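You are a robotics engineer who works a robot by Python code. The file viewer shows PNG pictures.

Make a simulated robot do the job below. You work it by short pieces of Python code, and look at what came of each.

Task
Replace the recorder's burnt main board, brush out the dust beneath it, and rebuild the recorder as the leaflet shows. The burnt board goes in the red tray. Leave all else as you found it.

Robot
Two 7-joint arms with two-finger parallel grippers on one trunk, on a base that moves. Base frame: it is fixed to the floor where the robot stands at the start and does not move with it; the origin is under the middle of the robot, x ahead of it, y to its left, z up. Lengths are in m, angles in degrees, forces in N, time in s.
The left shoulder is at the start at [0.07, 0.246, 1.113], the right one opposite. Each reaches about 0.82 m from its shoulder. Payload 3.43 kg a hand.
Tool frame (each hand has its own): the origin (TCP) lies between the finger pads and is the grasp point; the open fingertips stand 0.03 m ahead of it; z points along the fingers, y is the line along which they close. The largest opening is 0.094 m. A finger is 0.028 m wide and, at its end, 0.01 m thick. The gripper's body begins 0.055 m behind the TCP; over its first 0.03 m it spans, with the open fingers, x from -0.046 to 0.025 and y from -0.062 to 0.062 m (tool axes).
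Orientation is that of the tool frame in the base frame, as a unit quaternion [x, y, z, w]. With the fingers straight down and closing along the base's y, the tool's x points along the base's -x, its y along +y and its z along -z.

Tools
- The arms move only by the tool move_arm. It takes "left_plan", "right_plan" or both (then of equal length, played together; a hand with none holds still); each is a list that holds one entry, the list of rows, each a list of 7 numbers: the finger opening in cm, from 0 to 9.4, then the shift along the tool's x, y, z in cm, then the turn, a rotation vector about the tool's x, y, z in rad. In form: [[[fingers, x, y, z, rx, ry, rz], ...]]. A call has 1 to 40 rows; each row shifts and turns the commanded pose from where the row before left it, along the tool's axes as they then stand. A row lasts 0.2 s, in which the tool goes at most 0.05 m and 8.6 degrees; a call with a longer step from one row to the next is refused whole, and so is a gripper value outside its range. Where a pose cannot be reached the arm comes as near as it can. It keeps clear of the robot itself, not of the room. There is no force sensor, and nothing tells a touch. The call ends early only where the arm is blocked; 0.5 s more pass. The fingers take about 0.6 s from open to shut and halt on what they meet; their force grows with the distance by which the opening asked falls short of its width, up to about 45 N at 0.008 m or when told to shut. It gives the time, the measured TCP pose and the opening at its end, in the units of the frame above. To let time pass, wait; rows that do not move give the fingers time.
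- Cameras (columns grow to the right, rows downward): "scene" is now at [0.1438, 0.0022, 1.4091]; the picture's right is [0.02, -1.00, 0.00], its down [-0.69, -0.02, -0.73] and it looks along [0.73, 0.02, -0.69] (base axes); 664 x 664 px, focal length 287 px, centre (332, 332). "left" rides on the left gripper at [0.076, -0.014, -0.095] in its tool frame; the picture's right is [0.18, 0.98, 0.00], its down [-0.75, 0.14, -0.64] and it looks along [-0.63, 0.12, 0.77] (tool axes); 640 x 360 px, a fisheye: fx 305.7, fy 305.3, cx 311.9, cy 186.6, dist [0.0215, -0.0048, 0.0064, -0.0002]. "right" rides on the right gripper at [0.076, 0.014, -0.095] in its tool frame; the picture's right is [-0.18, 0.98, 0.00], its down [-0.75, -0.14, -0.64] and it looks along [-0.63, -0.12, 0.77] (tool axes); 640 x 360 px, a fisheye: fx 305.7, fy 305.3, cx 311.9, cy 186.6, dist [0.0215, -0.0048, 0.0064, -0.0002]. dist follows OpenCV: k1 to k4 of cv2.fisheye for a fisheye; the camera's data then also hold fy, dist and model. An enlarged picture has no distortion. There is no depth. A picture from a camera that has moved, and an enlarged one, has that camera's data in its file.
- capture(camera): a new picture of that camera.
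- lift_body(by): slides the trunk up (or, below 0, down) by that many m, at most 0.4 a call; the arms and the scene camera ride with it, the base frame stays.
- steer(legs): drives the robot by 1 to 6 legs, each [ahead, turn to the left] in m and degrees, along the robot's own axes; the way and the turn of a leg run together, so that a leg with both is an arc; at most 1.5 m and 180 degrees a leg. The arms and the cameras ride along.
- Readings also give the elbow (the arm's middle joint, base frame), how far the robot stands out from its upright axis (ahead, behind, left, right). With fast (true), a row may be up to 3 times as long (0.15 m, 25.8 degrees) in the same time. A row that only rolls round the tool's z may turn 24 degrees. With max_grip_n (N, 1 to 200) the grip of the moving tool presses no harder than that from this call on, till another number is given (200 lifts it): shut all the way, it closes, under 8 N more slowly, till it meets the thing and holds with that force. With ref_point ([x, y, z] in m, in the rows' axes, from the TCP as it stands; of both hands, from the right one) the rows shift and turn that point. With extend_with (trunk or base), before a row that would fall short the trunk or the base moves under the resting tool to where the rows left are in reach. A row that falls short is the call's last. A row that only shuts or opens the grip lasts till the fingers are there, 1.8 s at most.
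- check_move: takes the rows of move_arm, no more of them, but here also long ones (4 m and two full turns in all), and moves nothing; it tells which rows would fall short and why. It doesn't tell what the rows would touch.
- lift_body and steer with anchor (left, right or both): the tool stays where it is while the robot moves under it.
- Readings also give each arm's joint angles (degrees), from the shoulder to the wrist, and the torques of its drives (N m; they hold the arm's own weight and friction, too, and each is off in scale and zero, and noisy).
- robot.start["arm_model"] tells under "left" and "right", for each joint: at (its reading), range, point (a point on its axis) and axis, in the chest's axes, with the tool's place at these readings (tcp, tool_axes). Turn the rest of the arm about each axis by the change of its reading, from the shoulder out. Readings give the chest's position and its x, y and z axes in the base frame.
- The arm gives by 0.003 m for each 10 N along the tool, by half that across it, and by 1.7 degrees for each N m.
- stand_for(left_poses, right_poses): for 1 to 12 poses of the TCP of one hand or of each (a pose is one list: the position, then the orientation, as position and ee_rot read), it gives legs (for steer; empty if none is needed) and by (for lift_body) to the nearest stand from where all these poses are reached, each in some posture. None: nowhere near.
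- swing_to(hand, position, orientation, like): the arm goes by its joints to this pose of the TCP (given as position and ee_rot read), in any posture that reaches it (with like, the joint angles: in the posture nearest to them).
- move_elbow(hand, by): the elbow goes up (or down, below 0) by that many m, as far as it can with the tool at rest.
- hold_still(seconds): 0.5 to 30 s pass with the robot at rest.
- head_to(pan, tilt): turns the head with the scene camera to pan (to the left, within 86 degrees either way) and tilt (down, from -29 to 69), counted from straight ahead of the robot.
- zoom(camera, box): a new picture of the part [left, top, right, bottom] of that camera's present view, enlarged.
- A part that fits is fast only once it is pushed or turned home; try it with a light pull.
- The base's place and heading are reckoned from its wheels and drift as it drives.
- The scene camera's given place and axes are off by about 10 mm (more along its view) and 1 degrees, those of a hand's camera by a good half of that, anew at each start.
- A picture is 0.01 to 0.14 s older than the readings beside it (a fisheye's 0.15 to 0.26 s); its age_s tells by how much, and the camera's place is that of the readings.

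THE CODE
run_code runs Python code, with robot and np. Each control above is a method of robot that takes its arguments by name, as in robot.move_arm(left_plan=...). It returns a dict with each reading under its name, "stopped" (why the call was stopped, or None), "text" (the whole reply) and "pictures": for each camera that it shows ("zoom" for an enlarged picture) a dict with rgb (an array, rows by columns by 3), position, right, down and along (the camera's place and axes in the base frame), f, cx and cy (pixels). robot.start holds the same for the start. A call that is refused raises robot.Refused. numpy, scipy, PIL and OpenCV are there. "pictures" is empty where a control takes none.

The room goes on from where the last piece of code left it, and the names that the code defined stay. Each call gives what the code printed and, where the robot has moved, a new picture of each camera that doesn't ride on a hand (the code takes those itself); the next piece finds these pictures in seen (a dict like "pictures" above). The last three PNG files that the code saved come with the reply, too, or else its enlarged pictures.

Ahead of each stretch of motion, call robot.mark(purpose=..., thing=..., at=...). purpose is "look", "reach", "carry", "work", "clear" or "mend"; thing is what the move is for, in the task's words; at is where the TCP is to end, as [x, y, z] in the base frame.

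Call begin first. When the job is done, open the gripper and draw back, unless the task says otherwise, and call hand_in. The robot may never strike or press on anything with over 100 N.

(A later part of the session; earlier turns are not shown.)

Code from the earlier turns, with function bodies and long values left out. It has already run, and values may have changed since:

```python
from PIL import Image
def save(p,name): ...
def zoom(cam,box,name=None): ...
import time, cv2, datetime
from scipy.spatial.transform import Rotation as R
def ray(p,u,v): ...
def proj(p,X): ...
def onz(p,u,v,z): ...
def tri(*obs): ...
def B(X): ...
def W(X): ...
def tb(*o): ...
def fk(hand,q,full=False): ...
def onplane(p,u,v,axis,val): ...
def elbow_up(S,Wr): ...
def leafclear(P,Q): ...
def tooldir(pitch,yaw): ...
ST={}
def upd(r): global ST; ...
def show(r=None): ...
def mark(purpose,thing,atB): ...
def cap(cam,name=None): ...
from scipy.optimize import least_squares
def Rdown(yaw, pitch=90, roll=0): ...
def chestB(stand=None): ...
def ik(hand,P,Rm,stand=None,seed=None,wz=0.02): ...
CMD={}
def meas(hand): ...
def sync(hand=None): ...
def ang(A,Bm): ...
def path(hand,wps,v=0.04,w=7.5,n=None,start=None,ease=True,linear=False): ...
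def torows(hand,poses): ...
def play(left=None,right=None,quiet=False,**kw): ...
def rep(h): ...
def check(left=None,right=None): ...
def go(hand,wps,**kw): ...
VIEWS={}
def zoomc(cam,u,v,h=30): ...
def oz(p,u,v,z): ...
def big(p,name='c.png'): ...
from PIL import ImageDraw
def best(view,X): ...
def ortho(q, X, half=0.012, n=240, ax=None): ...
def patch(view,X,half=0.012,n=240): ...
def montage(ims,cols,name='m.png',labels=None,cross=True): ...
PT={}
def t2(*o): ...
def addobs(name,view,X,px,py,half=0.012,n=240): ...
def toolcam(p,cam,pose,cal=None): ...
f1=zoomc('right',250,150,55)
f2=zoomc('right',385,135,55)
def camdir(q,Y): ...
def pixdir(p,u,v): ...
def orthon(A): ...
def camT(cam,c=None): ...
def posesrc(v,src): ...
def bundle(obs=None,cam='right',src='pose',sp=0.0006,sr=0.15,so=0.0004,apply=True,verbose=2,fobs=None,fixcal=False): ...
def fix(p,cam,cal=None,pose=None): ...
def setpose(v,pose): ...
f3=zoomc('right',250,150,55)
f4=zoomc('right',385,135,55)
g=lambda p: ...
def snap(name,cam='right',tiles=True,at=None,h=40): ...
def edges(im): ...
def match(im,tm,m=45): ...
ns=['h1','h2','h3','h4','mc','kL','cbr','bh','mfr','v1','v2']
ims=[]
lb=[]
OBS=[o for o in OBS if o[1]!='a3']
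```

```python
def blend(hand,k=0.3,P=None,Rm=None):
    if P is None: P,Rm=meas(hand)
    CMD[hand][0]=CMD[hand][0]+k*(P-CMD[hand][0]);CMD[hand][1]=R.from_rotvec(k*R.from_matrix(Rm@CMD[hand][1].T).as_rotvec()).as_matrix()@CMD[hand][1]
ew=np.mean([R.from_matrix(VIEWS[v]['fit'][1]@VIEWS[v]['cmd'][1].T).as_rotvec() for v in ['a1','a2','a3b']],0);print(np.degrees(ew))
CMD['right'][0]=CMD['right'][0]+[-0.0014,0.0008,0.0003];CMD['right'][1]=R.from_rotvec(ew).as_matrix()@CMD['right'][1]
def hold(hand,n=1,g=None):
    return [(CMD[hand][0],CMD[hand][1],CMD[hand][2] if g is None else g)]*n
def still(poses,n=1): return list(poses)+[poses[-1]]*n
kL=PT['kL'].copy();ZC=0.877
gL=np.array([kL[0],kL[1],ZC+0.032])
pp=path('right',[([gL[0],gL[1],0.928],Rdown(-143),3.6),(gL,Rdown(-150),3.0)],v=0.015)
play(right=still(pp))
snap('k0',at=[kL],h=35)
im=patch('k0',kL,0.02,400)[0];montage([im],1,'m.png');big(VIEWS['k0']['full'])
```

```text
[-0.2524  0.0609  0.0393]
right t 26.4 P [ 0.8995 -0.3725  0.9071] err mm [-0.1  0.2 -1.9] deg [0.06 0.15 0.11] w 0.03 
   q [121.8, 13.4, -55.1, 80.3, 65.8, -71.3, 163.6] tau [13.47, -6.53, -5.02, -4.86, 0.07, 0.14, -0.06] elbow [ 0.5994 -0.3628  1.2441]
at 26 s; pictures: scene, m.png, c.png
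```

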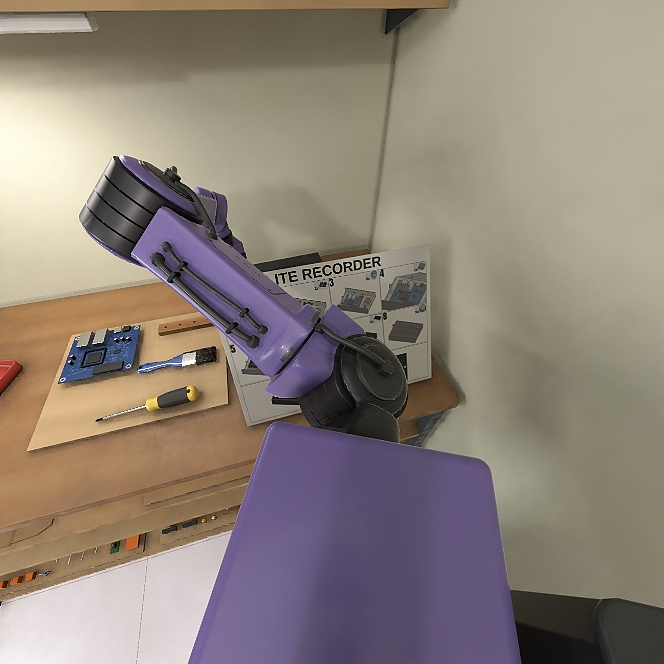

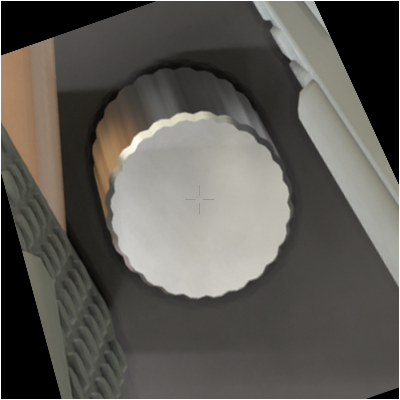

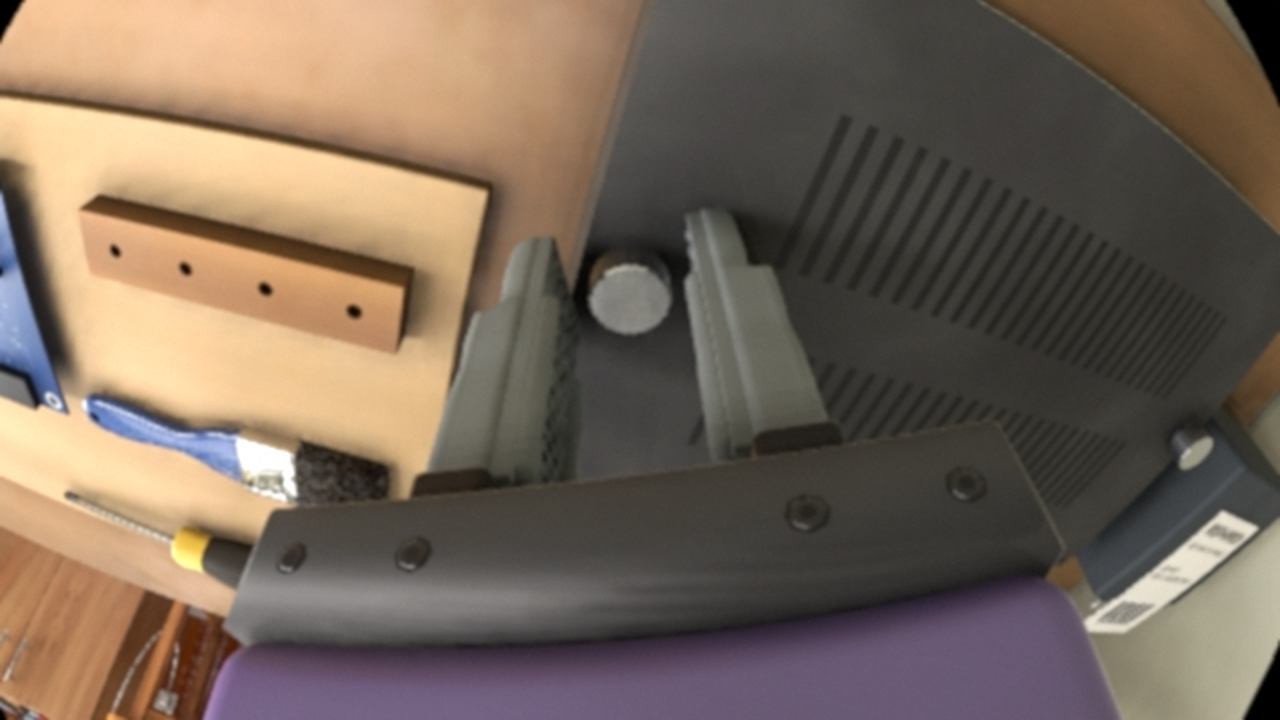

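```python
TM={n_:patch('a3b',PT[n_])[0] for n_ in ns}
def autoobs(view,names,minscore=0.6,m=40,showit=True):
    ims=[];lb=[]
    for n_ in names:
        im=patch(view,PT[n_])[0];dx,dy,s_=match(im,TM[n_],m)
        ok=s_>minscore and abs(dx)<m and abs(dy)<m
        if ok: addobs(n_,view,PT[n_],119.5+dx,119.5+dy)
        ims.append(im);lb.append(f'{n_} {dx} {dy} {s_:.2f} {ok}')
    print(lb)
    if showit: montage(ims,min(5,len(ims)),'m.png',lb)
nn=['h1','h2','h4','mc','kL','v1','v2','bh']
snap('k0',at=[PT[n_] for n_ in nn],h=30);autoobs('k0',nn)
bundle(src='avg',verbose=1)
def truth(v): V=VIEWS[v];print(v,'true-cmd',np.round((V['fit'][0]-V['cmd'][0])*1000,1),np.round(np.degrees(R.from_matrix(V['fit'][1]@V['cmd'][1].T).as_rotvec()),2),'true-read',np.round((V['fit'][0]-V['pose'][0])*1000,1),'true-cam',np.round((V['fit'][0]-posesrc(v,'cam')[0])*1000,1))
for v in ['a1','a2','a3b','k0']: truth(v)
P,Rm=VIEWS['k0']['fit'];print('knob in tool',Rm.T@(PT['kL']-P),PT['kL'])
```

```text
['h1 5 0 0.98 True', 'h2 7 1 0.99 True', 'h4 11 2 0.99 True', 'mc 0 1 0.73 True', 'kL -2 5 0.82 True', 'v1 -5 8 0.99 True', 'v2 -6 -3 0.72 True', 'bh 22 -12 0.66 True']
avg cost 14.2 rms 0.35 worst [('mc', 'k0', 1.3), ('mc', 'a1', 1.1), ('mc', 'a0', 1.0), ('kL', 'a0', 0.9)]
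cal mm [-0.45 -2.03 -5.07] +- [0.41 0.26 0.68] deg [0.018 0.262 0.071] +- [0.084 0.095 0.072] finger [13.65  0.76  0.02]
 view a0 [ 0.02 -0.06  0.02] [-0.04  0.02 -0.06]
 view a1 [ 0.   -0.07 -0.59] [ 0.06  0.02 -0.1 ]
 view a2 [-0.67 -0.45 -0.18] [-0.02  0.01  0.03]
 view a3b [0.3  0.65 0.55] [ 0.06 -0.1   0.17]
 view k0 [ 0.29 -0.02  0.18] [-0.01  0.15 -0.1 ]
a1 true-cmd [-2.1  0.6  0.1] [-0.1   0.27  0.08] true-read [-0.6  0.2  0.3] true-cam [ 0.7 -0.3 -1.5]
a2 true-cmd [-1.6  0.8  0.1] [-0.31 -0.09 -0.01] true-read [-1.4  0.3 -0. ] true-cam [ 0.  -1.2 -0.3]
a3b true-cmd [-1.5  0.9  0.4] [-0.28 -0.08  0.14] true-read [0.5 0.8 0.4] true-cam [0.1 0.5 0.7]
k0 true-cmd [ 0.8  0.3 -0.9] [ 0.08  0.12 -0.19] true-read [0.9 0.1 1. ] true-cam [-0.3 -0.1 -0.6]
knob in tool [-0.0008 -0.0003  0.0186] [ 0.8995 -0.3726  0.8895]
at 26 s; pictures: m.png
```

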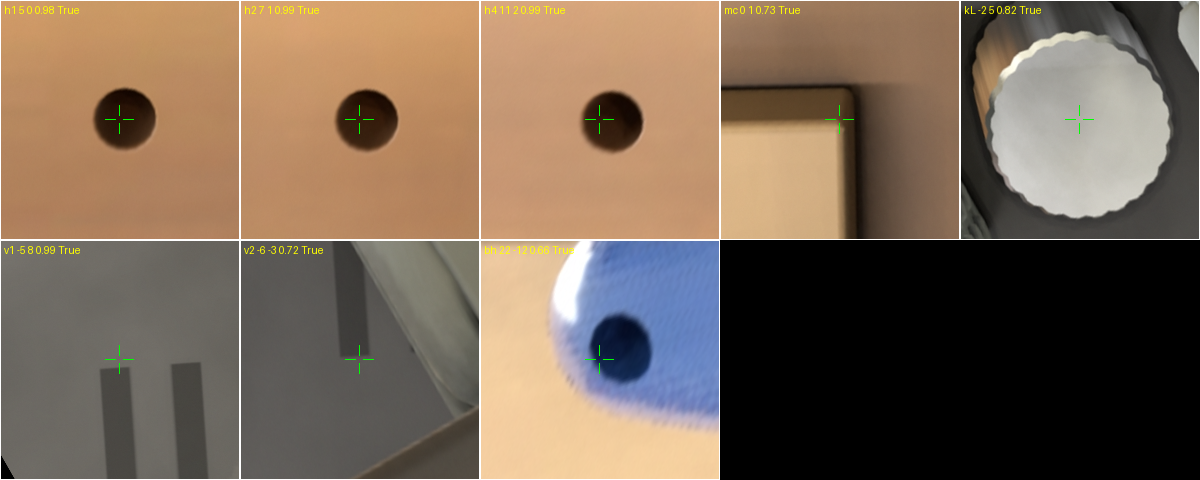

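```python
def rollposes(hand,deg,step=22,g=None,start=None,ramp=True):
    """turn about the tool's own z; deg>0 is clockwise seen from above with the hand down"""
    P,Rm,g0=start or CMD[hand];g=g0 if g is None else g;a_=abs(deg)
    n=max(1,int(np.ceil(a_/step))+(1 if ramp and a_>2*step else 0));wt=np.ones(n)
    if ramp and n>3: wt[0]=wt[-1]=0.5
    return [(P,Rm@R.from_euler('z',deg*t,degrees=True).as_matrix(),g) for t in np.cumsum(wt)/wt.sum()]
def yawof(Rm): return np.degrees(np.arctan2(-Rm[1,0],-Rm[0,0]))
mark('work','left thumb screw',gL)
P1=CMD['right'][0]+[-0.0005,-0.0002,0.0008]
play(right=[(P1,CMD['right'][1],2.2),(P1,CMD['right'][1],0.0),(P1,CMD['right'][1],0.0)])
pp=rollposes('right',-20,step=7,ramp=False);pp+=rollposes('right',-320,start=pp[-1])
check(right=pp)
play(right=still(pp))
snap('k1',at=[kL,PT['v1'],PT['v2'],PT['h1'],PT['mc']],h=35)
montage([patch('k1',PT[n_],0.02,400)[0] for n_ in['kL','v1','v2']],3,'m.png');big(VIEWS['k1']['full'])
```

```text
right t 28.1 P [ 0.898  -0.3732  0.9094] err mm [-1.1 -0.3 -0.4] deg [0.06 0.15 0.11] w 0.017 
   q [122.1, 13.2, -55.2, 80.6, 65.8, -71.3, 163.5] tau [14.15, -6.16, -6.38, -4.67, -0.22, 0.1, -0.09] elbow [ 0.5974 -0.3618  1.2445]
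every row is in reach
right t 32.4 P [ 0.8989 -0.373   0.9094] err mm [-0.2 -0.1 -0.4] deg [ 0.    0.   -0.16] w 0.017 
   q [158.0, 54.9, -18.3, 80.9, -24.8, -70.1, -126.5] tau [9.69, -13.64, 3.93, -5.81, -0.58, -0.7, -0.06] elbow [ 0.6676 -0.5683  1.2485]
at 32 s; pictures: scene, m.png, c.png
```

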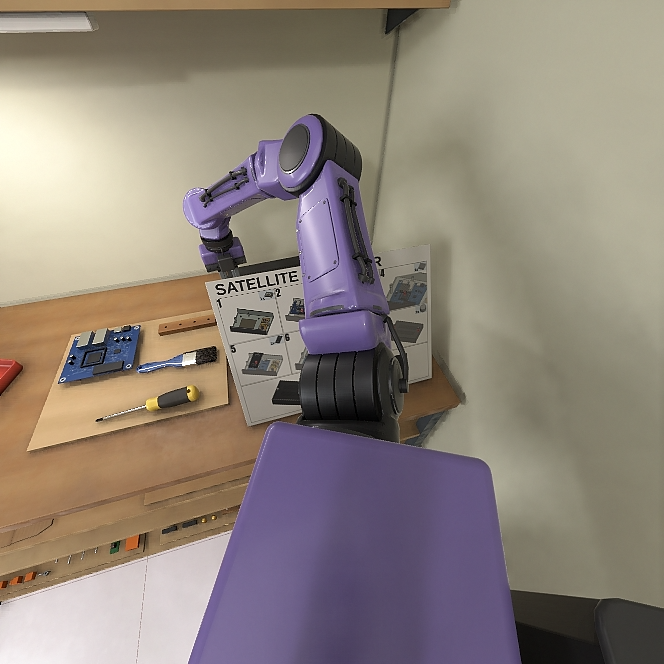

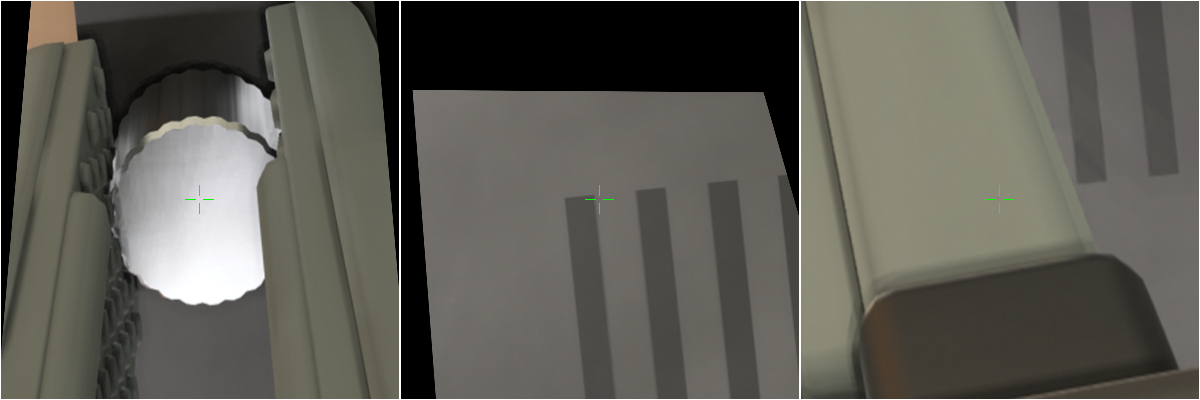

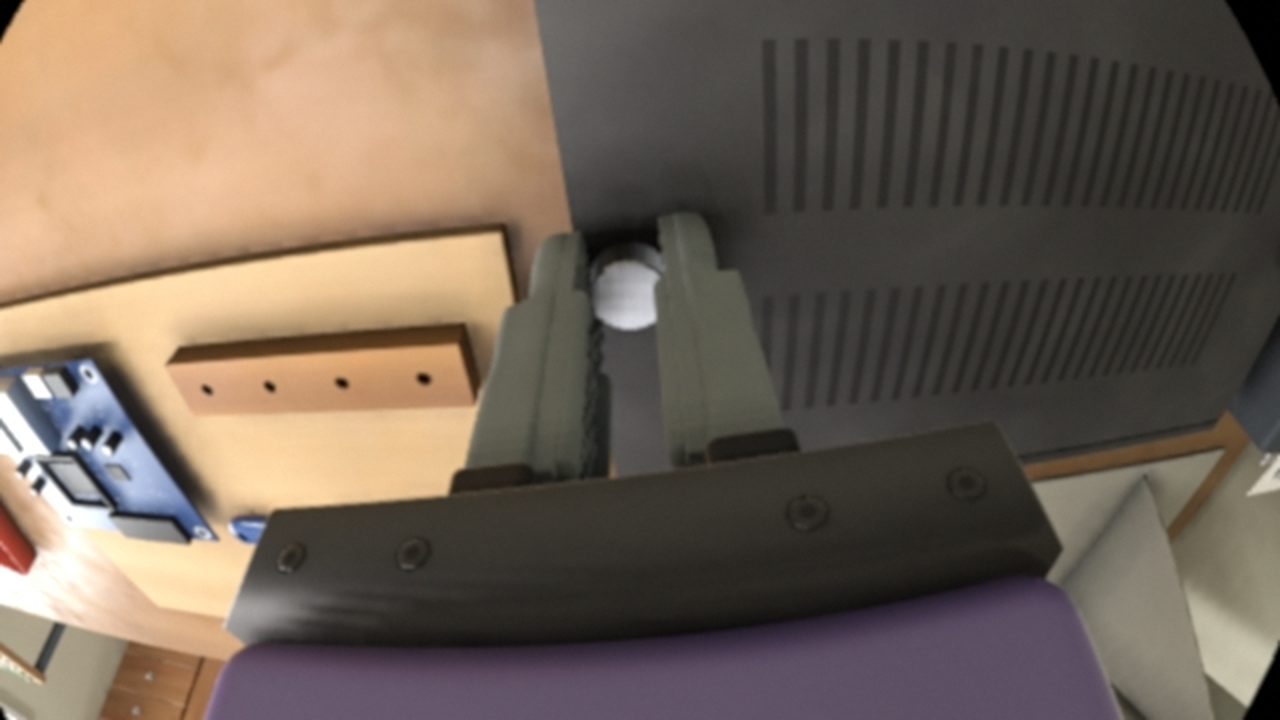

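```python
def pnp(view,obs,sp=0.0006,sr=0.15,so=0.0005,src='avg'):
    """refine one view's hand pose from directions to known points"""
    P0,R0=posesrc(view,src);t,A=camT(VIEWS[view]['cam'])
    def f(x):
        Rv=R.from_rotvec(x[3:]).as_matrix()@R0;pc=P0+x[:3]+Rv@t;res=[]
        for X,d in obs:
            e=(Rv@A).T@(X-pc);res.append((e/np.linalg.norm(e)-d)/so)
        return np.r_[np.ravel(res),x[:3]/sp,x[3:]/np.radians(sr)]
    s=least_squares(f,np.zeros(6),x_scale=0.001,loss='soft_l1',f_scale=2);pose=(P0+s.x[:3],R.from_rotvec(s.x[3:]).as_matrix()@R0)
    VIEWS[view]['fit']=pose;setpose(view,pose);print(view,'pnp',np.round(s.x[:3]*1000,2),np.round(np.degrees(s.x[3:]),2),'res',np.round(np.linalg.norm(s.fun[:-6].reshape(-1,3),axis=1),1));return pose
def locate(view,names,minscore=0.6,m=40,**kw):
    V=VIEWS[view];obs=[];q=fix(V['full'],V['cam']);inf=[]
    for n_ in names:
        im=patch(view,PT[n_])[0];dx,dy,s_=match(im,TM[n_],m);inf.append(f'{n_} {dx} {dy} {s_:.2f}')
        if s_>minscore and abs(dx)<m and abs(dy)<m: obs.append((PT[n_],camdir(q,PT[n_]+np.array([-dy,-dx,0])*1e-4)))
    print(inf);return pnp(view,obs,**kw)
snap('k1',at=[PT[n_] for n_ in['kL','v1','h1','h2','h4','mc']]+[[0.87,-0.6,ZC],[0.97,-0.55,ZC],[0.83,-0.62,ZC]],h=35)
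locate('k1',['h1','h2','h4','mc']);truth('k1')
def topview(view,X,half,n=900,name=None,grid=0.01):
    """top-down mosaic of a view at the height of X, with a grid in bench coordinates"""
    V=VIEWS[view];X=np.asarray(X,float);out,G=ortho(fix(V['full'],V['cam']),X,half,n);score=np.zeros((n,n))
    for t in V['tiles']:
        q=fix(t,V['cam']);im,_=ortho(q,X,half,n);uv=proj(q,G.reshape(-1,3)).reshape(n,n,2);m_=t['rgb'].shape[0]
        d=np.minimum(np.minimum(uv[...,0],uv[...,1]),np.minimum(m_-uv[...,0],m_-uv[...,1]));fr=((G-q['position'])@q['along']>0)
        sc=np.where((d>2)&fr,q['f']+np.minimum(d,100)*0.01,0);u_=sc>score;out[u_]=im[u_];score[u_]=sc[u_]
    I=Image.fromarray(out)
    if grid:
        d=ImageDraw.Draw(I);s_=n/(2*half)
        for k in range(int(np.ceil((X[0]-half)/grid)),int((X[0]+half)/grid)+1):
            y=(n-1)/2-(k*grid-X[0])*s_;d.line([0,y,10,y],fill=(255,255,0));d.text((12,y-5),f'{k*grid:.3f}',fill=(255,255,0))
        for k in range(int(np.ceil((X[1]-half)/grid)),int(np.floor((X[1]+half)/grid))+1):
            x=(n-1)/2-(k*grid-X[1])*s_;d.line([x,0,x,10],fill=(255,255,0));d.text((x-16,12),f'{k*grid:.3f}',fill=(255,255,0))
    if name: I.save(name)
    global TV;TV=(X,half,n)
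    return np.array(I)
def tv(px,py,T=None):
    X,half,n=T or TV;s_=2*half/n;return X+np.array([-(py-(n-1)/2)*s_,-(px-(n-1)/2)*s_,0])
topview('k1',[0.91,-0.5,ZC],0.17,1000,'m2.png',0.02)
montage([patch(v,[*PT['kL'][:2],z],0.015,400)[0] for v,z in [('k0',0.8895),('k1',0.8895),('k1',0.8905),('k1',0.8915)]],4,'m.png')
```

```text
['h1 29 31 0.99', 'h2 29 40 0.83', 'h4 40 12 0.10', 'mc 10 21 0.66']
k1 pnp [1.12 0.27 0.27] [ 0.02  0.01 -1.7 ] res [1.7 1.3]
k1 true-cmd [ 0.7  0.6 -0.3] [-0.   -0.02 -1.57] true-read [0.8 0.7 0.1] true-cam [ 1.4 -0.2  0.4]
at 32 s; pictures: m2.png, m.png
```

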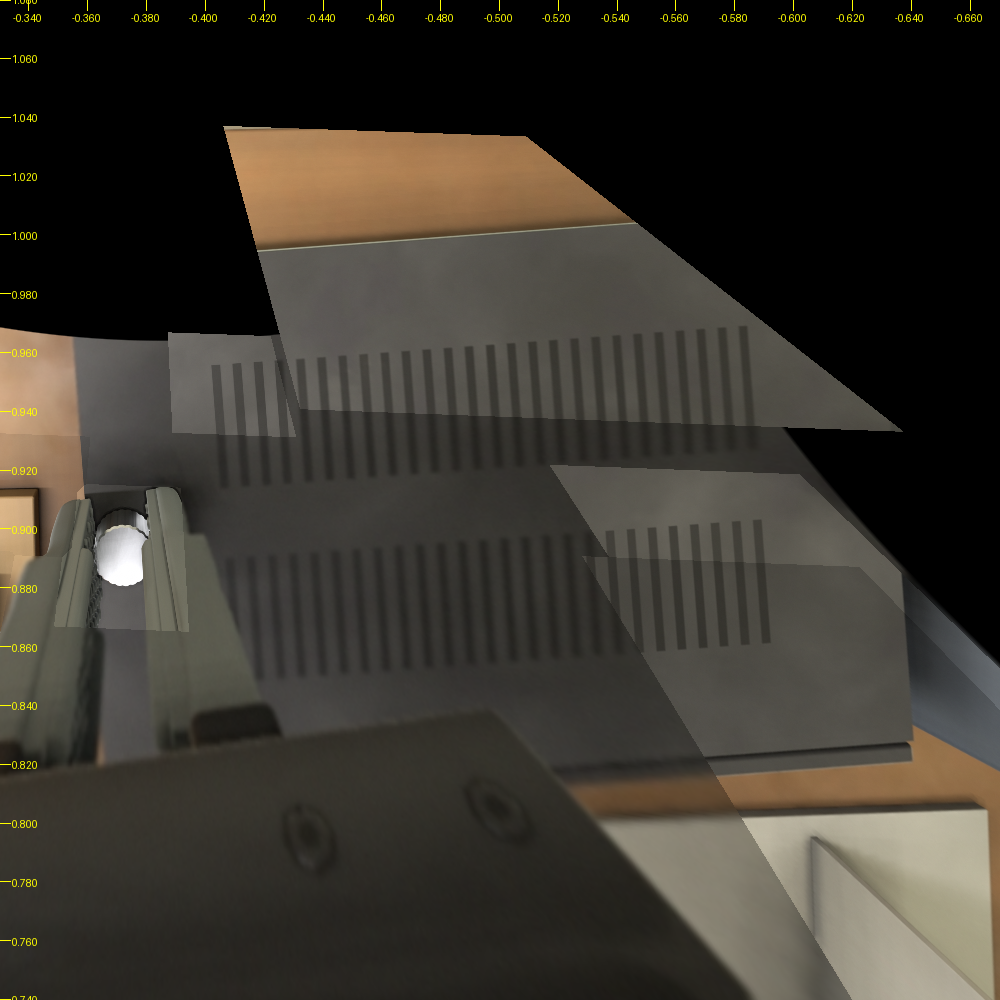

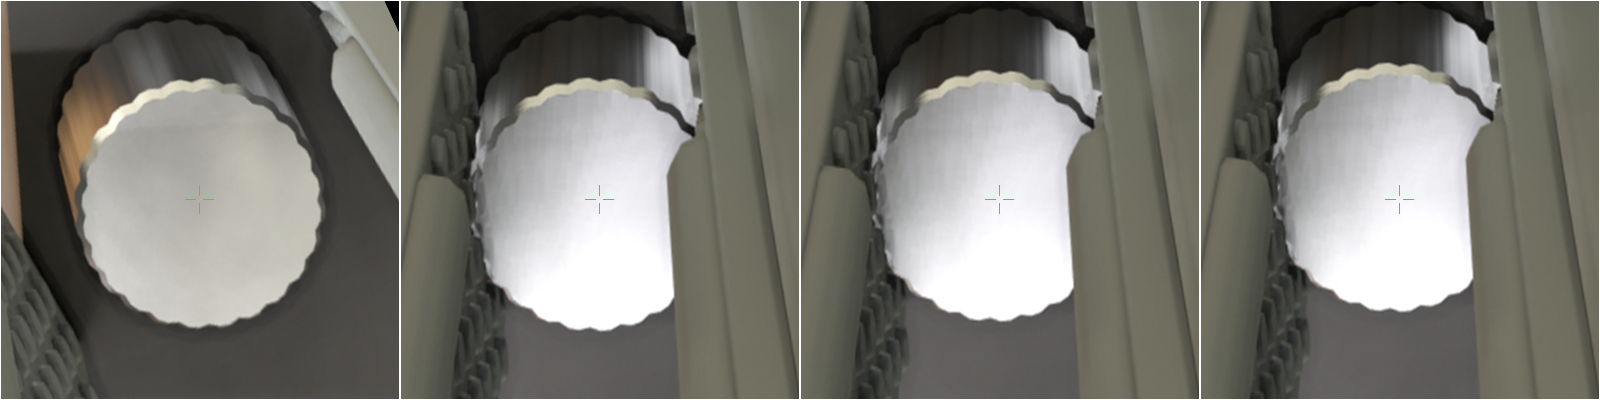

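```python
def settle(s=0.5): upd(robot.hold_still(seconds=s))
settle();rep('right')
snap('k1',at=[PT[n_] for n_ in['kL','v1','h1','h2','h4','mc']],h=30)
locate('k1',['h1','h2','h4','mc','v1']);truth('k1')
montage([patch(v,[*PT['kL'][:2],z],0.015,400)[0] for v,z in [('k0',0.8895),('k1',0.8895),('k1',0.8905),('k1',0.8915)]],4,'m.png')
```

```text
right t 32.9 P [ 0.8989 -0.373   0.9094] err mm [-0.2 -0.1 -0.4] deg [ 0.    0.   -0.27] w 0.017 
   q [158.0, 54.9, -18.3, 80.9, -24.9, -70.1, -126.6] tau [9.3, -14.22, 3.75, -5.58, -0.55, -0.61, -0.02] elbow [ 0.6676 -0.5683  1.2485]
['h1 6 3 0.99', 'h2 7 3 0.99', 'h4 10 3 0.99', 'mc 4 4 0.67', 'v1 0 7 0.99']
k1 pnp [ 1.06 -0.26  0.78] [0.03 0.05 0.01] res [0.4 0.1 0.1 0.8 0.5]
k1 true-cmd [0.6 0.1 0.2] [0.02 0.01 0.23] true-read [0.8 0.2 0.6] true-cam [ 1.3 -0.7  0.9]
at 33 s; pictures: scene, m.png
```

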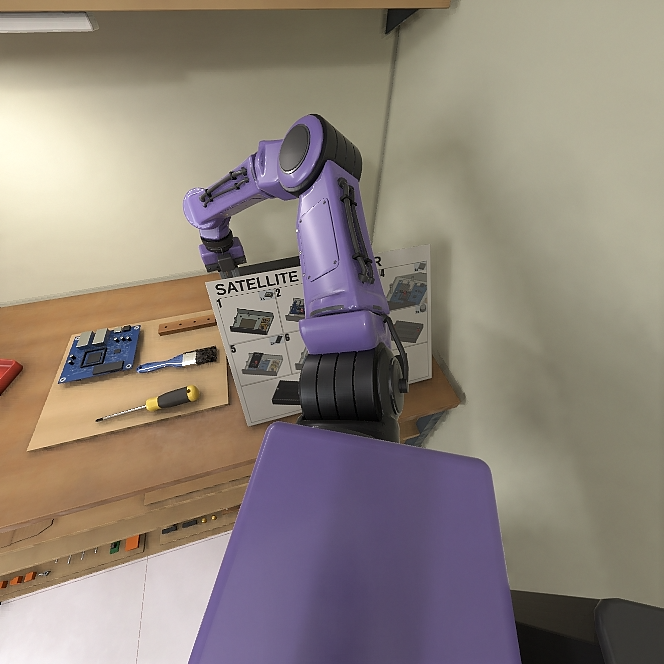

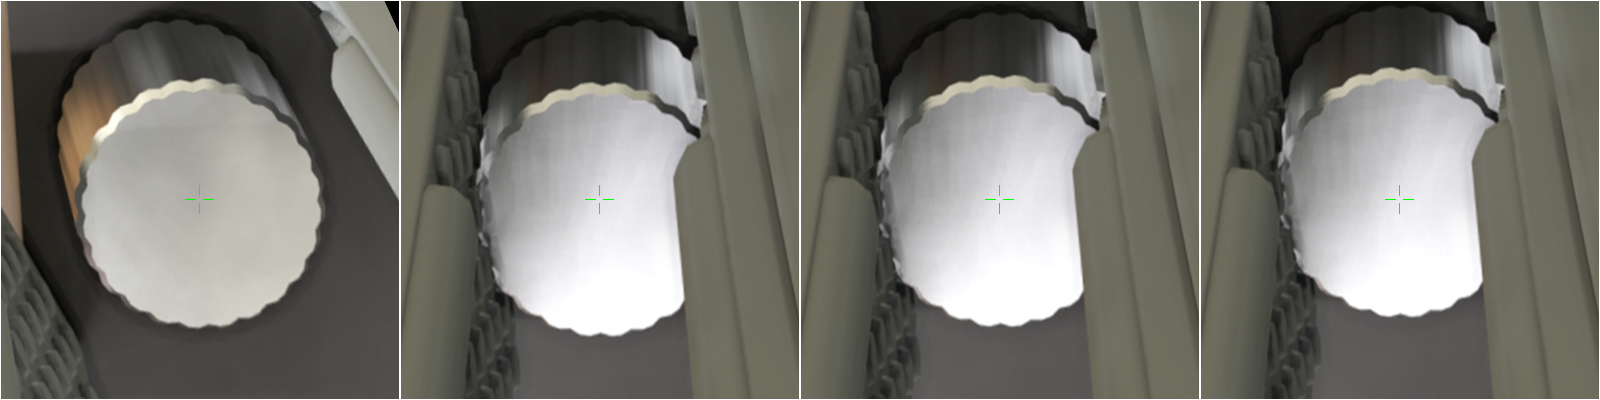

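```python
def up(pose,dz,g=None): return (pose[0]+np.array([0,0,dz]),pose[1],pose[2] if g is None else g)
def stroke_out(back,fwd,rise=0.001,pre=0.0):
    c=CMD['right'];pp=[(c[0],c[1],2.7)]
    pp+=rollposes('right',back,step=23.9,start=pp[-1])
    pp+=[up(pp[-1],0,0.0)]
    pp+=[up(pp[-1],rise)]
    pp+=rollposes('right',-fwd,step=23.9,start=pp[-1])
    play(right=pp);settle()
def knobz(view,k,ref,zs=(0,0.001,0.002,0.003,0.004),z0=0.8895):
    ims=[patch(view,[k[0],k[1],z0+dz],0.015,300)[0] for dz in zs]
    for im in ims: cv2.circle(im,(150,150),93,(0,255,0),1)
    montage(ims,len(ims),'m.png',[f'{z0+dz:.4f}' for dz in zs])
stroke_out(340,375,0.0012)
snap('k2',at=[PT[n_] for n_ in['kL','v1','h1','h2','mc']],h=30)
locate('k2',['h1','h2','mc','v1']);truth('k2');knobz('k2',PT['kL'],None);big(VIEWS['k2']['full'])
```

```text
right t 41.5 P [ 0.8987 -0.3737  0.91  ] err mm [-0.4 -0.8 -1. ] deg [-0.02  0.26 -0.02] w 0.0172 
   q [161.5, 61.0, -14.8, 81.0, -32.3, -75.1, -155.7] tau [9.17, -14.84, 6.21, -5.62, -0.31, -0.41, -0.03] elbow [ 0.6767 -0.591   1.2338]
['h1 8 -5 0.99', 'h2 10 -6 0.99', 'mc 6 0 0.87', 'v1 4 7 0.99']
k2 pnp [0.82 0.38 0.02] [0.04 0.07 0.06] res [0.4 0.1 0.6 0.3]
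k2 true-cmd [ 0.3 -0.1 -0. ] [ 0.17 -0.05  0.07] true-read [0.7 0.7 1. ] true-cam [ 0.9  0.1 -0.9]
at 42 s; pictures: scene, m.png, c.png
```

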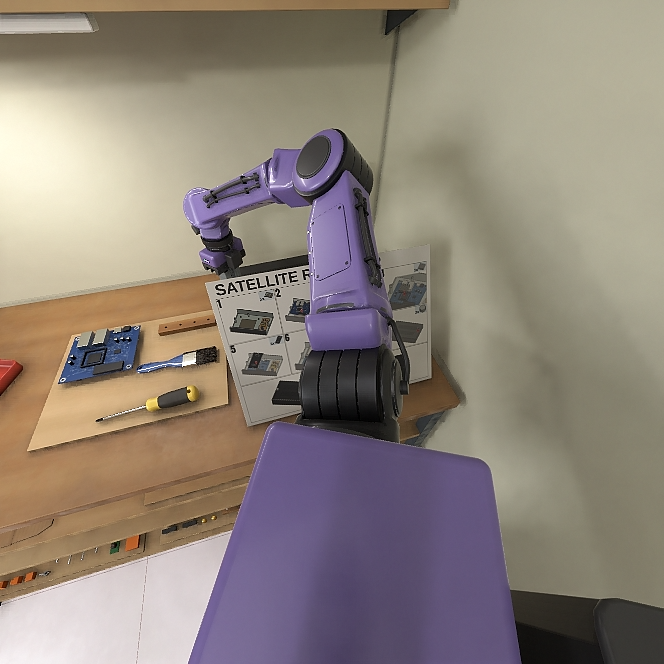

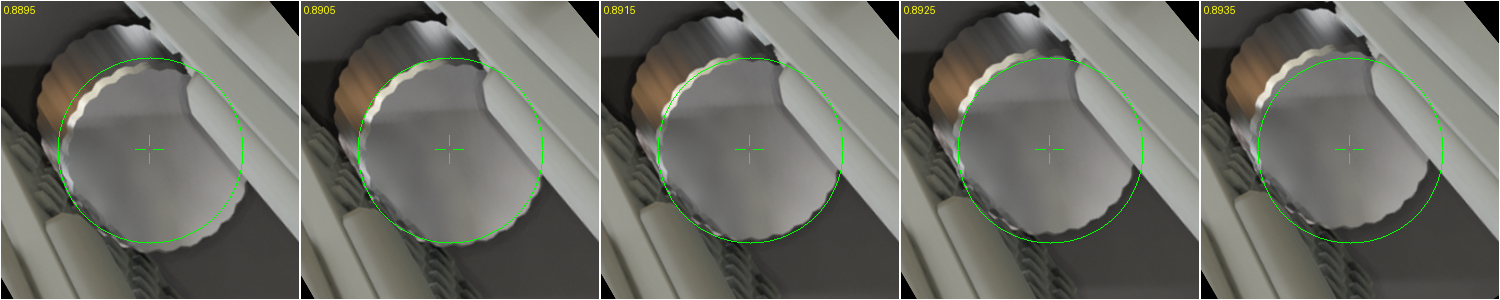

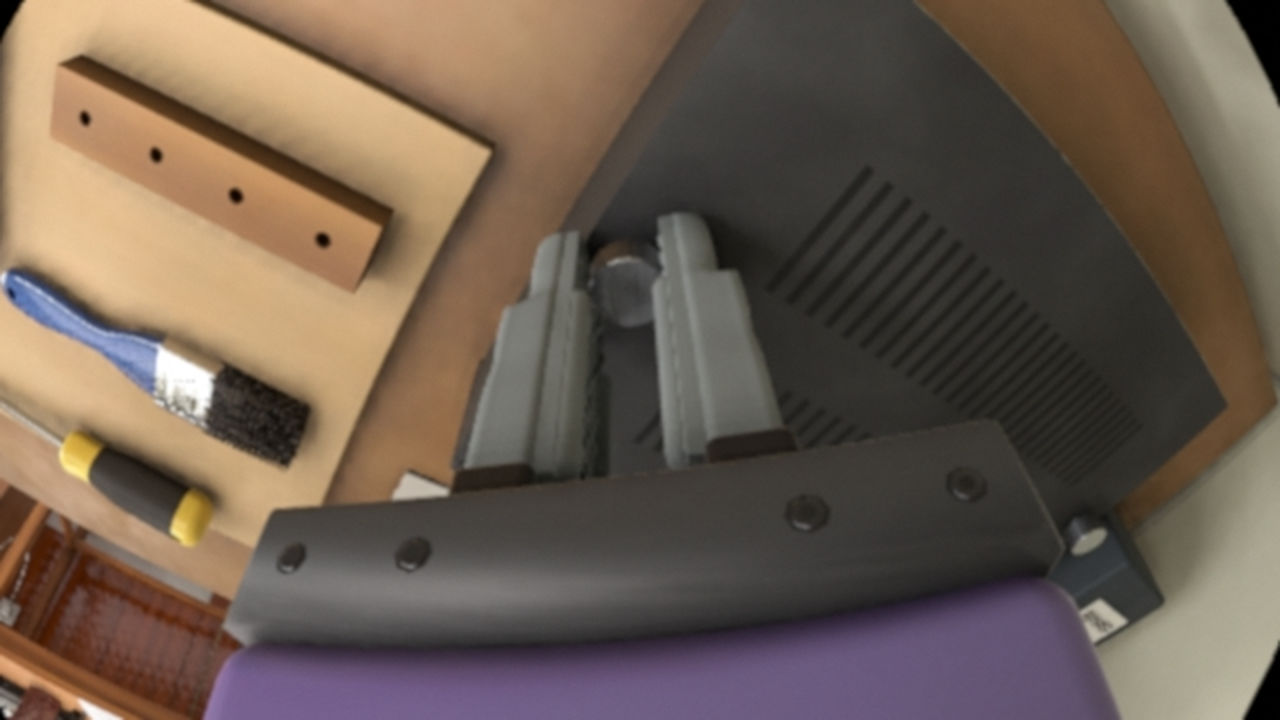

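```python
play(right=[up(CMD['right'],0.0025)]);settle()
snap('k3',at=[PT[n_] for n_ in['kL','v1','h1','h2','mc']],h=30)
locate('k3',['h1','h2','mc']);truth('k3');knobz('k3',PT['kL'],None,z0=0.8905)
print('cover mark',match(patch('k3',PT['v1'])[0],TM['v1']))
```

```text
right t 42.4 P [ 0.8987 -0.3737  0.91  ] err mm [-0.4 -0.8 -3.5] deg [-0.02  0.26  0.08] w 0.0172 
   q [161.9, 60.9, -15.0, 81.2, -32.3, -75.1, -155.6] tau [11.01, -17.01, 6.27, -6.15, -0.52, -0.3, -0.04] elbow [ 0.6734 -0.5897  1.2313]
['h1 6 -1 0.99', 'h2 8 -1 0.99', 'mc 5 3 0.87']
k3 pnp [0.76 0.25 0.  ] [ 0.04 -0.04 -0.02] res [0.3 0.2 0.4]
k3 true-cmd [ 0.3 -0.3 -2.6] [ 0.22 -0.08 -0.  ] true-read [0.7 0.6 0.9] true-cam [ 0.9 -0.1 -0.9]
cover mark (1, 0, 0.9888929724693298)
at 43 s; pictures: scene, m.png
```

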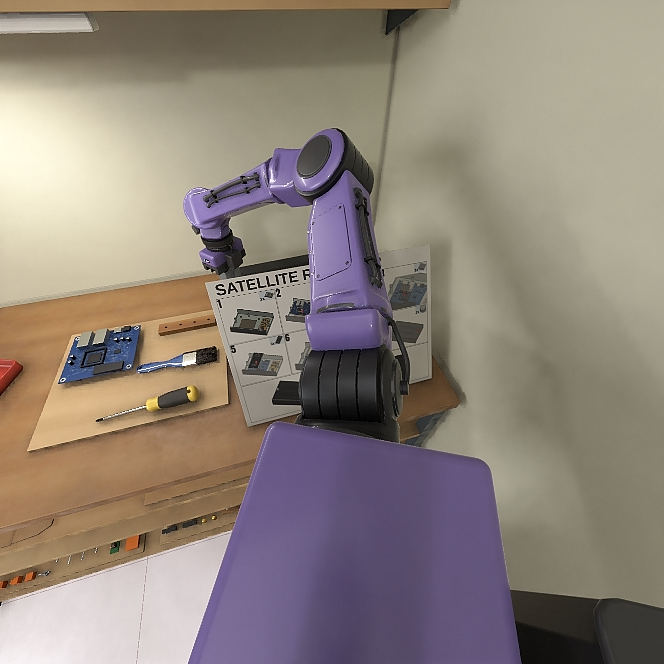

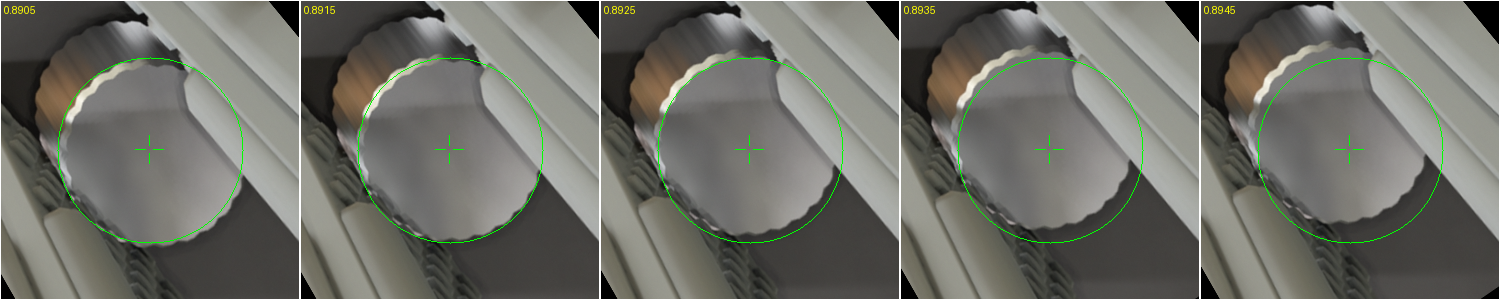

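```python
def stroke_out(back,fwd,relax=0.002,pitch=0.0008,pre=0.002):
    c=CMD['right'];pp=[up(c,-relax,2.7)]
    pp+=rollposes('right',back,step=23.9,start=pp[-1])
    pp+=[up(pp[-1],0,0.0)]
    pp+=[up(pp[-1],pitch*fwd/360+pre)]
    pp+=rollposes('right',-fwd,step=23.9,start=pp[-1])
    play(right=pp);settle()
stroke_out(375,375,relax=0.0025)
snap('k4',at=[PT[n_] for n_ in['kL','v1','h1','h2','mc']],h=30)
locate('k4',['h1','h2','mc']);truth('k4');knobz('k4',PT['kL'],None,z0=0.8905)
```

```text
right t 51.3 P [ 0.9009 -0.3752  0.9119] err mm [ 1.8 -2.3 -1.9] deg [0.04 0.16 0.08] w 0.017 
   q [161.7, 60.5, -15.2, 80.9, -31.8, -75.2, -155.8] tau [10.91, -16.28, 7.8, -5.86, 0.02, -0.22, -0.07] elbow [ 0.6763 -0.5884  1.2365]
['h1 8 0 0.99', 'h2 8 1 0.99', 'mc 7 0 0.86']
k4 pnp [ 0.36  0.62 -0.21] [ 0.03 -0.04 -0.04] res [0.1 0.1 0.2]
k4 true-cmd [ 1.7 -1.5 -1.7] [ 0.1  -0.13 -0.16] true-read [-0.1  0.7  0.2] true-cam [ 0.8  0.5 -0.7]
at 52 s; pictures: scene, m.png
```

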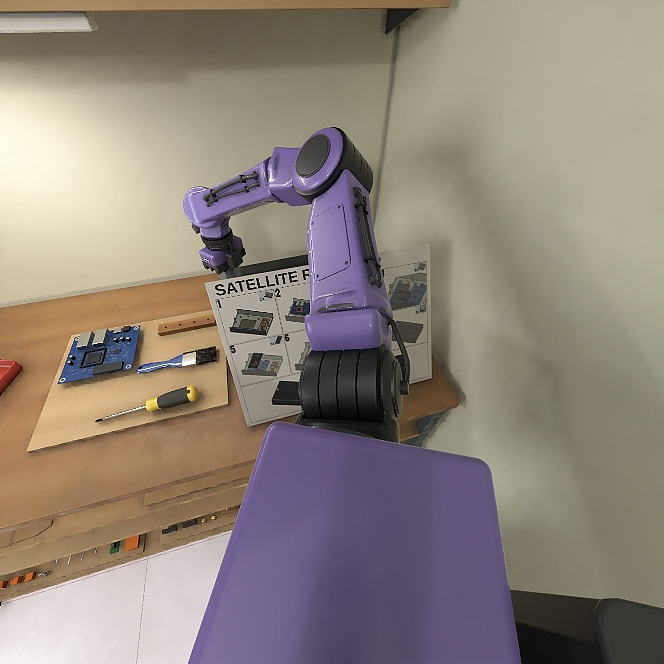

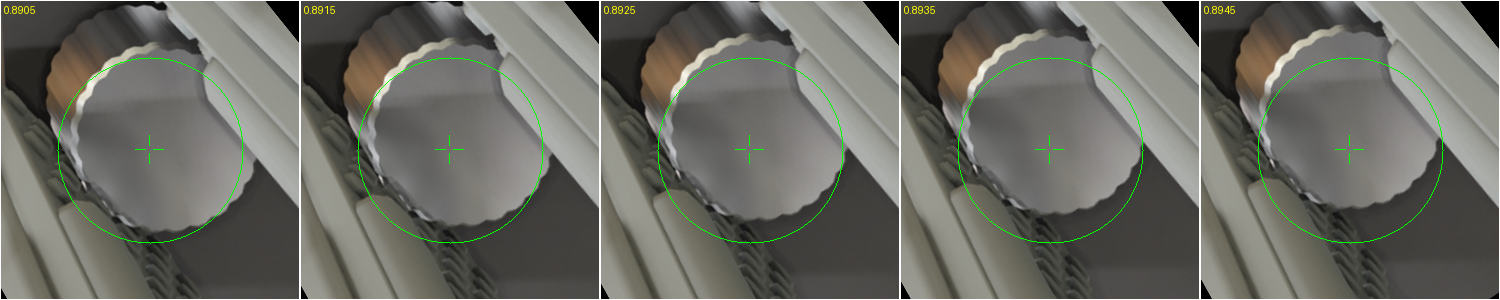

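```python
snap('k4',at=[PT[n_] for n_ in['kL','v1','h1','h2','mc','cbr']],h=30)
locate('k4',['h1','h2','mc'])
for n_ in['v1','cbr']: print(n_,match(patch('k4',PT[n_])[0],TM[n_]))
montage([patch('k4',PT[n_])[0] for n_ in['v1','cbr','kL']]+[TM[n_] for n_ in['v1','cbr','kL']],3,'m.png')
def jac(hand):
    q=np.array(ST[hand+'_joint angles'],float);c,Rc=chestB();P0,R0=fk(hand,q);J=np.zeros((6,7))
    for i in range(7):
        d=np.zeros(7);d[i]=0.01;P,Rm=fk(hand,q+d);J[:3,i]=Rc@(P-P0)/np.radians(0.01);J[3:,i]=Rc@R.from_matrix(Rm@R0.T).as_rotvec()/np.radians(0.01)
    return J
def dforce(hand,tau0,tau1=None):
    """force that the hand exerts, from the change of the drives' torques"""
    J=jac(hand);d=np.array(tau1 if tau1 is not None else ST[hand+'_joint torques'])-np.array(tau0);w=np.array([1,1,1,1,3,3,3.])
    return np.linalg.lstsq(J[:3].T*w[:,None],d*w,rcond=None)[0]
t2_=[9.17,-14.84,6.21,-5.62,-0.31,-0.41,-0.03]
print(dforce('right',t2_,[11.01,-17.01,6.27,-6.15,-0.52,-0.3,-0.04]),dforce('right',t2_))
```

```text
['h1 8 0 0.99', 'h2 8 1 0.99', 'mc 7 0 0.86']
k4 pnp [ 0.36  0.62 -0.21] [ 0.03 -0.04 -0.04] res [0.1 0.1 0.2]
v1 (14, -17, 0.984879195690155)
cbr (8, 3, 0.9830186367034912)
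[ 0.879  -0.523   4.2714] [-2.237   2.1154  4.7645]
at 52 s; pictures: m.png
```

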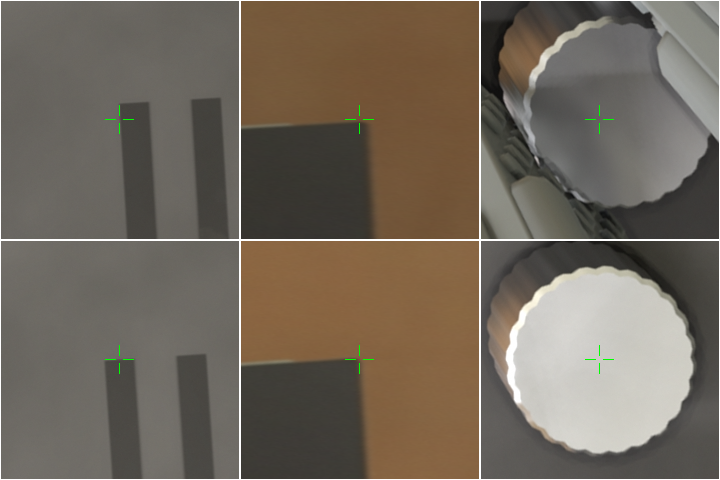

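```python
PT['kL']=np.array([0.9015,-0.3735,0.8895]);PT['v1']=PT['v1']+[0.0017,-0.0014,0]
OBS=[o for o in OBS]
def stroke_out(back,fwd,xy,z,pitch=0.0008,step=22):
    c=CMD['right'];pp=[(np.array([xy[0],xy[1],z]),c[1],2.7)]
    pp+=rollposes('right',back,step=23.9,start=pp[-1])
    pp+=[pp[-1],up(pp[-1],0,0.0)]
    pp+=rollposes('right',-fwd,step=step,start=pp[-1])
    play(right=pp,quiet=True)
def pull(d=0.002):
    settle(0.5);t0=list(ST['right_joint torques']);z0=meas('right')[0]
    play(right=still([up(CMD['right'],d)]),quiet=True);print('pull: moved mm',np.round((meas('right')[0]-z0)*1000,1),'force',np.round(dforce('right',t0),1));rep('right')
stroke_out(375,375,(0.9012,-0.3735),0.9122)
pull(0.0025)
```

```text
pull: moved mm [-0.   0.2  0.2] force [1.7 1.3 3.8]
right t 62.2 P [ 0.9009 -0.3739  0.9133] err mm [-0.3 -0.4 -1.4] deg [0.   0.   0.24] w 0.017 
   q [160.5, 59.9, -14.8, 80.2, -30.6, -75.2, -156.4] tau [10.27, -15.63, 7.08, -5.2, 0.03, 0.53, 0.0] elbow [ 0.6759 -0.588   1.235 ]
at 62 s; pictures: scene
```

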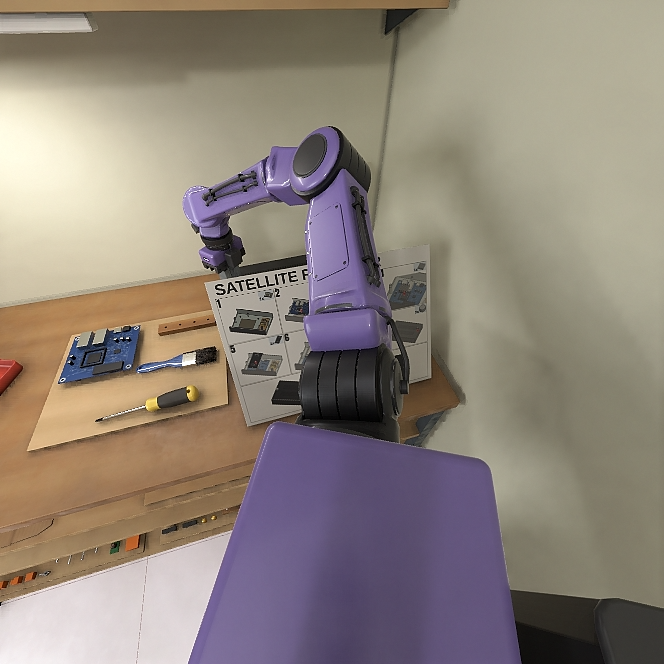

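```python
snap('k5',at=[PT[n_] for n_ in['kL','v1','h1','h2','mc']],h=30)
locate('k5',['h1','h2','mc']);truth('k5')
d=match(patch('k5',PT['v1'])[0],TM['v1']);print(d)
knobz('k5',PT['kL']+[-d[1]*1e-4,-d[0]*1e-4,0],None,z0=0.8905)
```

```text
['h1 -2 7 0.99', 'h2 -2 8 0.99', 'mc -1 7 0.86']
k5 pnp [ 0.72 -0.05 -0.32] [-0.03 -0.07 -0.01] res [0.5 0.4 0.3]
k5 true-cmd [ 0.2 -0.5 -1.5] [-0.03 -0.03 -0.23] true-read [ 0.6 -0.1 -0.1] true-cam [ 0.9 -0.  -0.5]
(2, -1, 0.9923348426818848)
at 62 s; pictures: m.png
```

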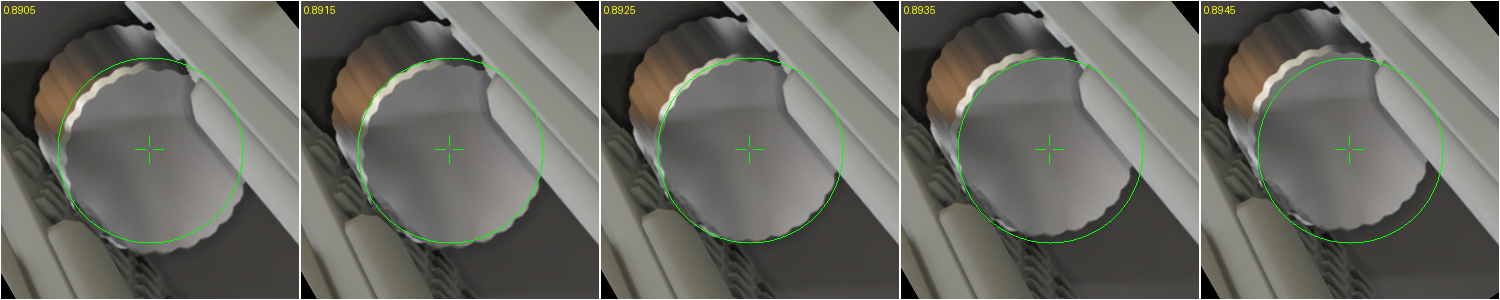

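```python
stroke_out(375,375,(0.9014,-0.3738),0.9130)
pull(0.0025)
```

```text
pull: moved mm [0.8 0.1 4.2] force [-0.7 -0.3  1.2]
right t 72.1 P [ 0.903  -0.3742  0.916 ] err mm [ 1.6 -0.4  0.5] deg [-0.06  0.1   0.49] w 0.0174 
   q [160.2, 58.9, -15.5, 80.0, -29.3, -74.5, -157.2] tau [9.75, -14.8, 5.85, -5.14, 0.1, -0.04, 0.03] elbow [ 0.6756 -0.5807  1.2398]
at 72 s; pictures: scene
```

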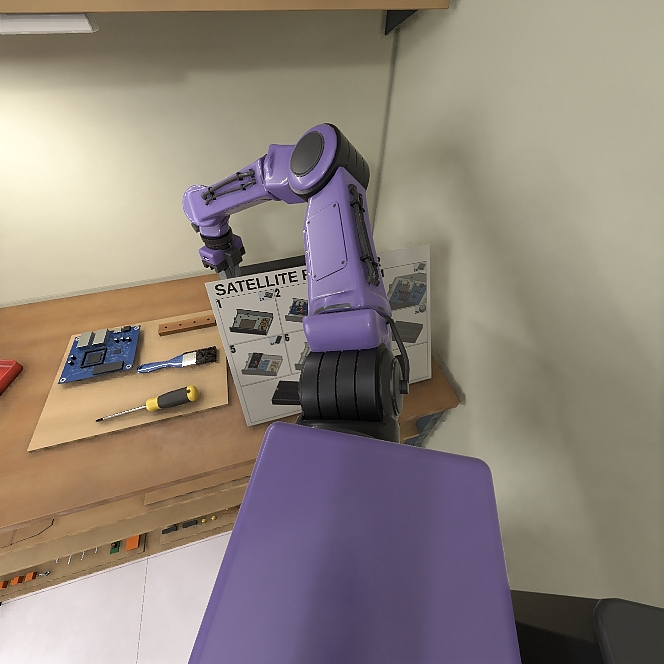

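```python
def goroll(hand,wps,**kw):
    """waypoints as (P, yaw, opening) with the hand straight down; yaw may run past 180"""
    y0=YAW[hand];P0,_,g0=CMD[hand];out=[]
    for P,y,g in wps:
        P=np.array(P,float);g=g0 if g is None else g;out.append((P,y,g));g0=g
    full=[];Pp,yp,gp=CMD[hand][0],y0,CMD[hand][2]
    for P,y,g in out:
        k=int(abs(y-yp)//150)+1
        for i in range(1,k+1): full.append((Pp+(P-Pp)*i/k,Rdown(yp+(y-yp)*i/k),gp+(g-gp)*i/k))
        Pp,yp,gp=P,y,g
    YAW[hand]=yp;return path(hand,full,**kw)
YAW={'right':225,'left':0}
h4=PT['h4'];mark('carry','left thumb screw',[h4[0],h4[1],0.875])
c=CMD['right'];pp=[up(c,0.004),up(c,0.012),up(c,0.022)]
pp+=goroll('right',[([0.87,-0.28,0.935],160,0),([h4[0],h4[1],0.895],90,0)],start=pp[-1],w=8.3)
print(len(pp));play(right=still(pp,1));settle()
snap('k6',at=[PT[n_] for n_ in['h1','h2','h3','h4','mc']]+[meas('right')[0]-[0,0,0.025]],h=30)
locate('k6',['h1','h2','h3','h4','mc']);truth('k6');big(VIEWS['k6']['full']);save(VIEWS['k6']['tiles'][-1],'z1.png')
```

```text
21
right t 77.0 P [ 0.8355 -0.189   0.8944] err mm [ 0.9 -0.  -0.6] deg [ 0.12 -0.23  0.35] w 0.0174 
   q [126.0, 20.1, -15.3, 67.9, 18.8, -64.9, -32.7] tau [15.63, -5.11, 0.35, -6.95, 0.02, 0.1, -0.05] elbow [ 0.6088 -0.378   1.2489]
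['h1 -40 -40 0.00', 'h2 -38 12 0.15', 'h3 -5 2 0.94', 'h4 -3 2 0.85', 'mc -40 -40 0.00']
k6 pnp [ 0.53 -0.65  0.11] [-0.02 -0.03 -0.02] res [0.4 0.4]
k6 true-cmd [ 1.1 -0.5  0.1] [ 0.19 -0.16 -0.21] true-read [ 0.1 -0.6  0.7] true-cam [ 1.  -0.7 -0.4]
at 77 s; pictures: scene, c.png, z1.png
```

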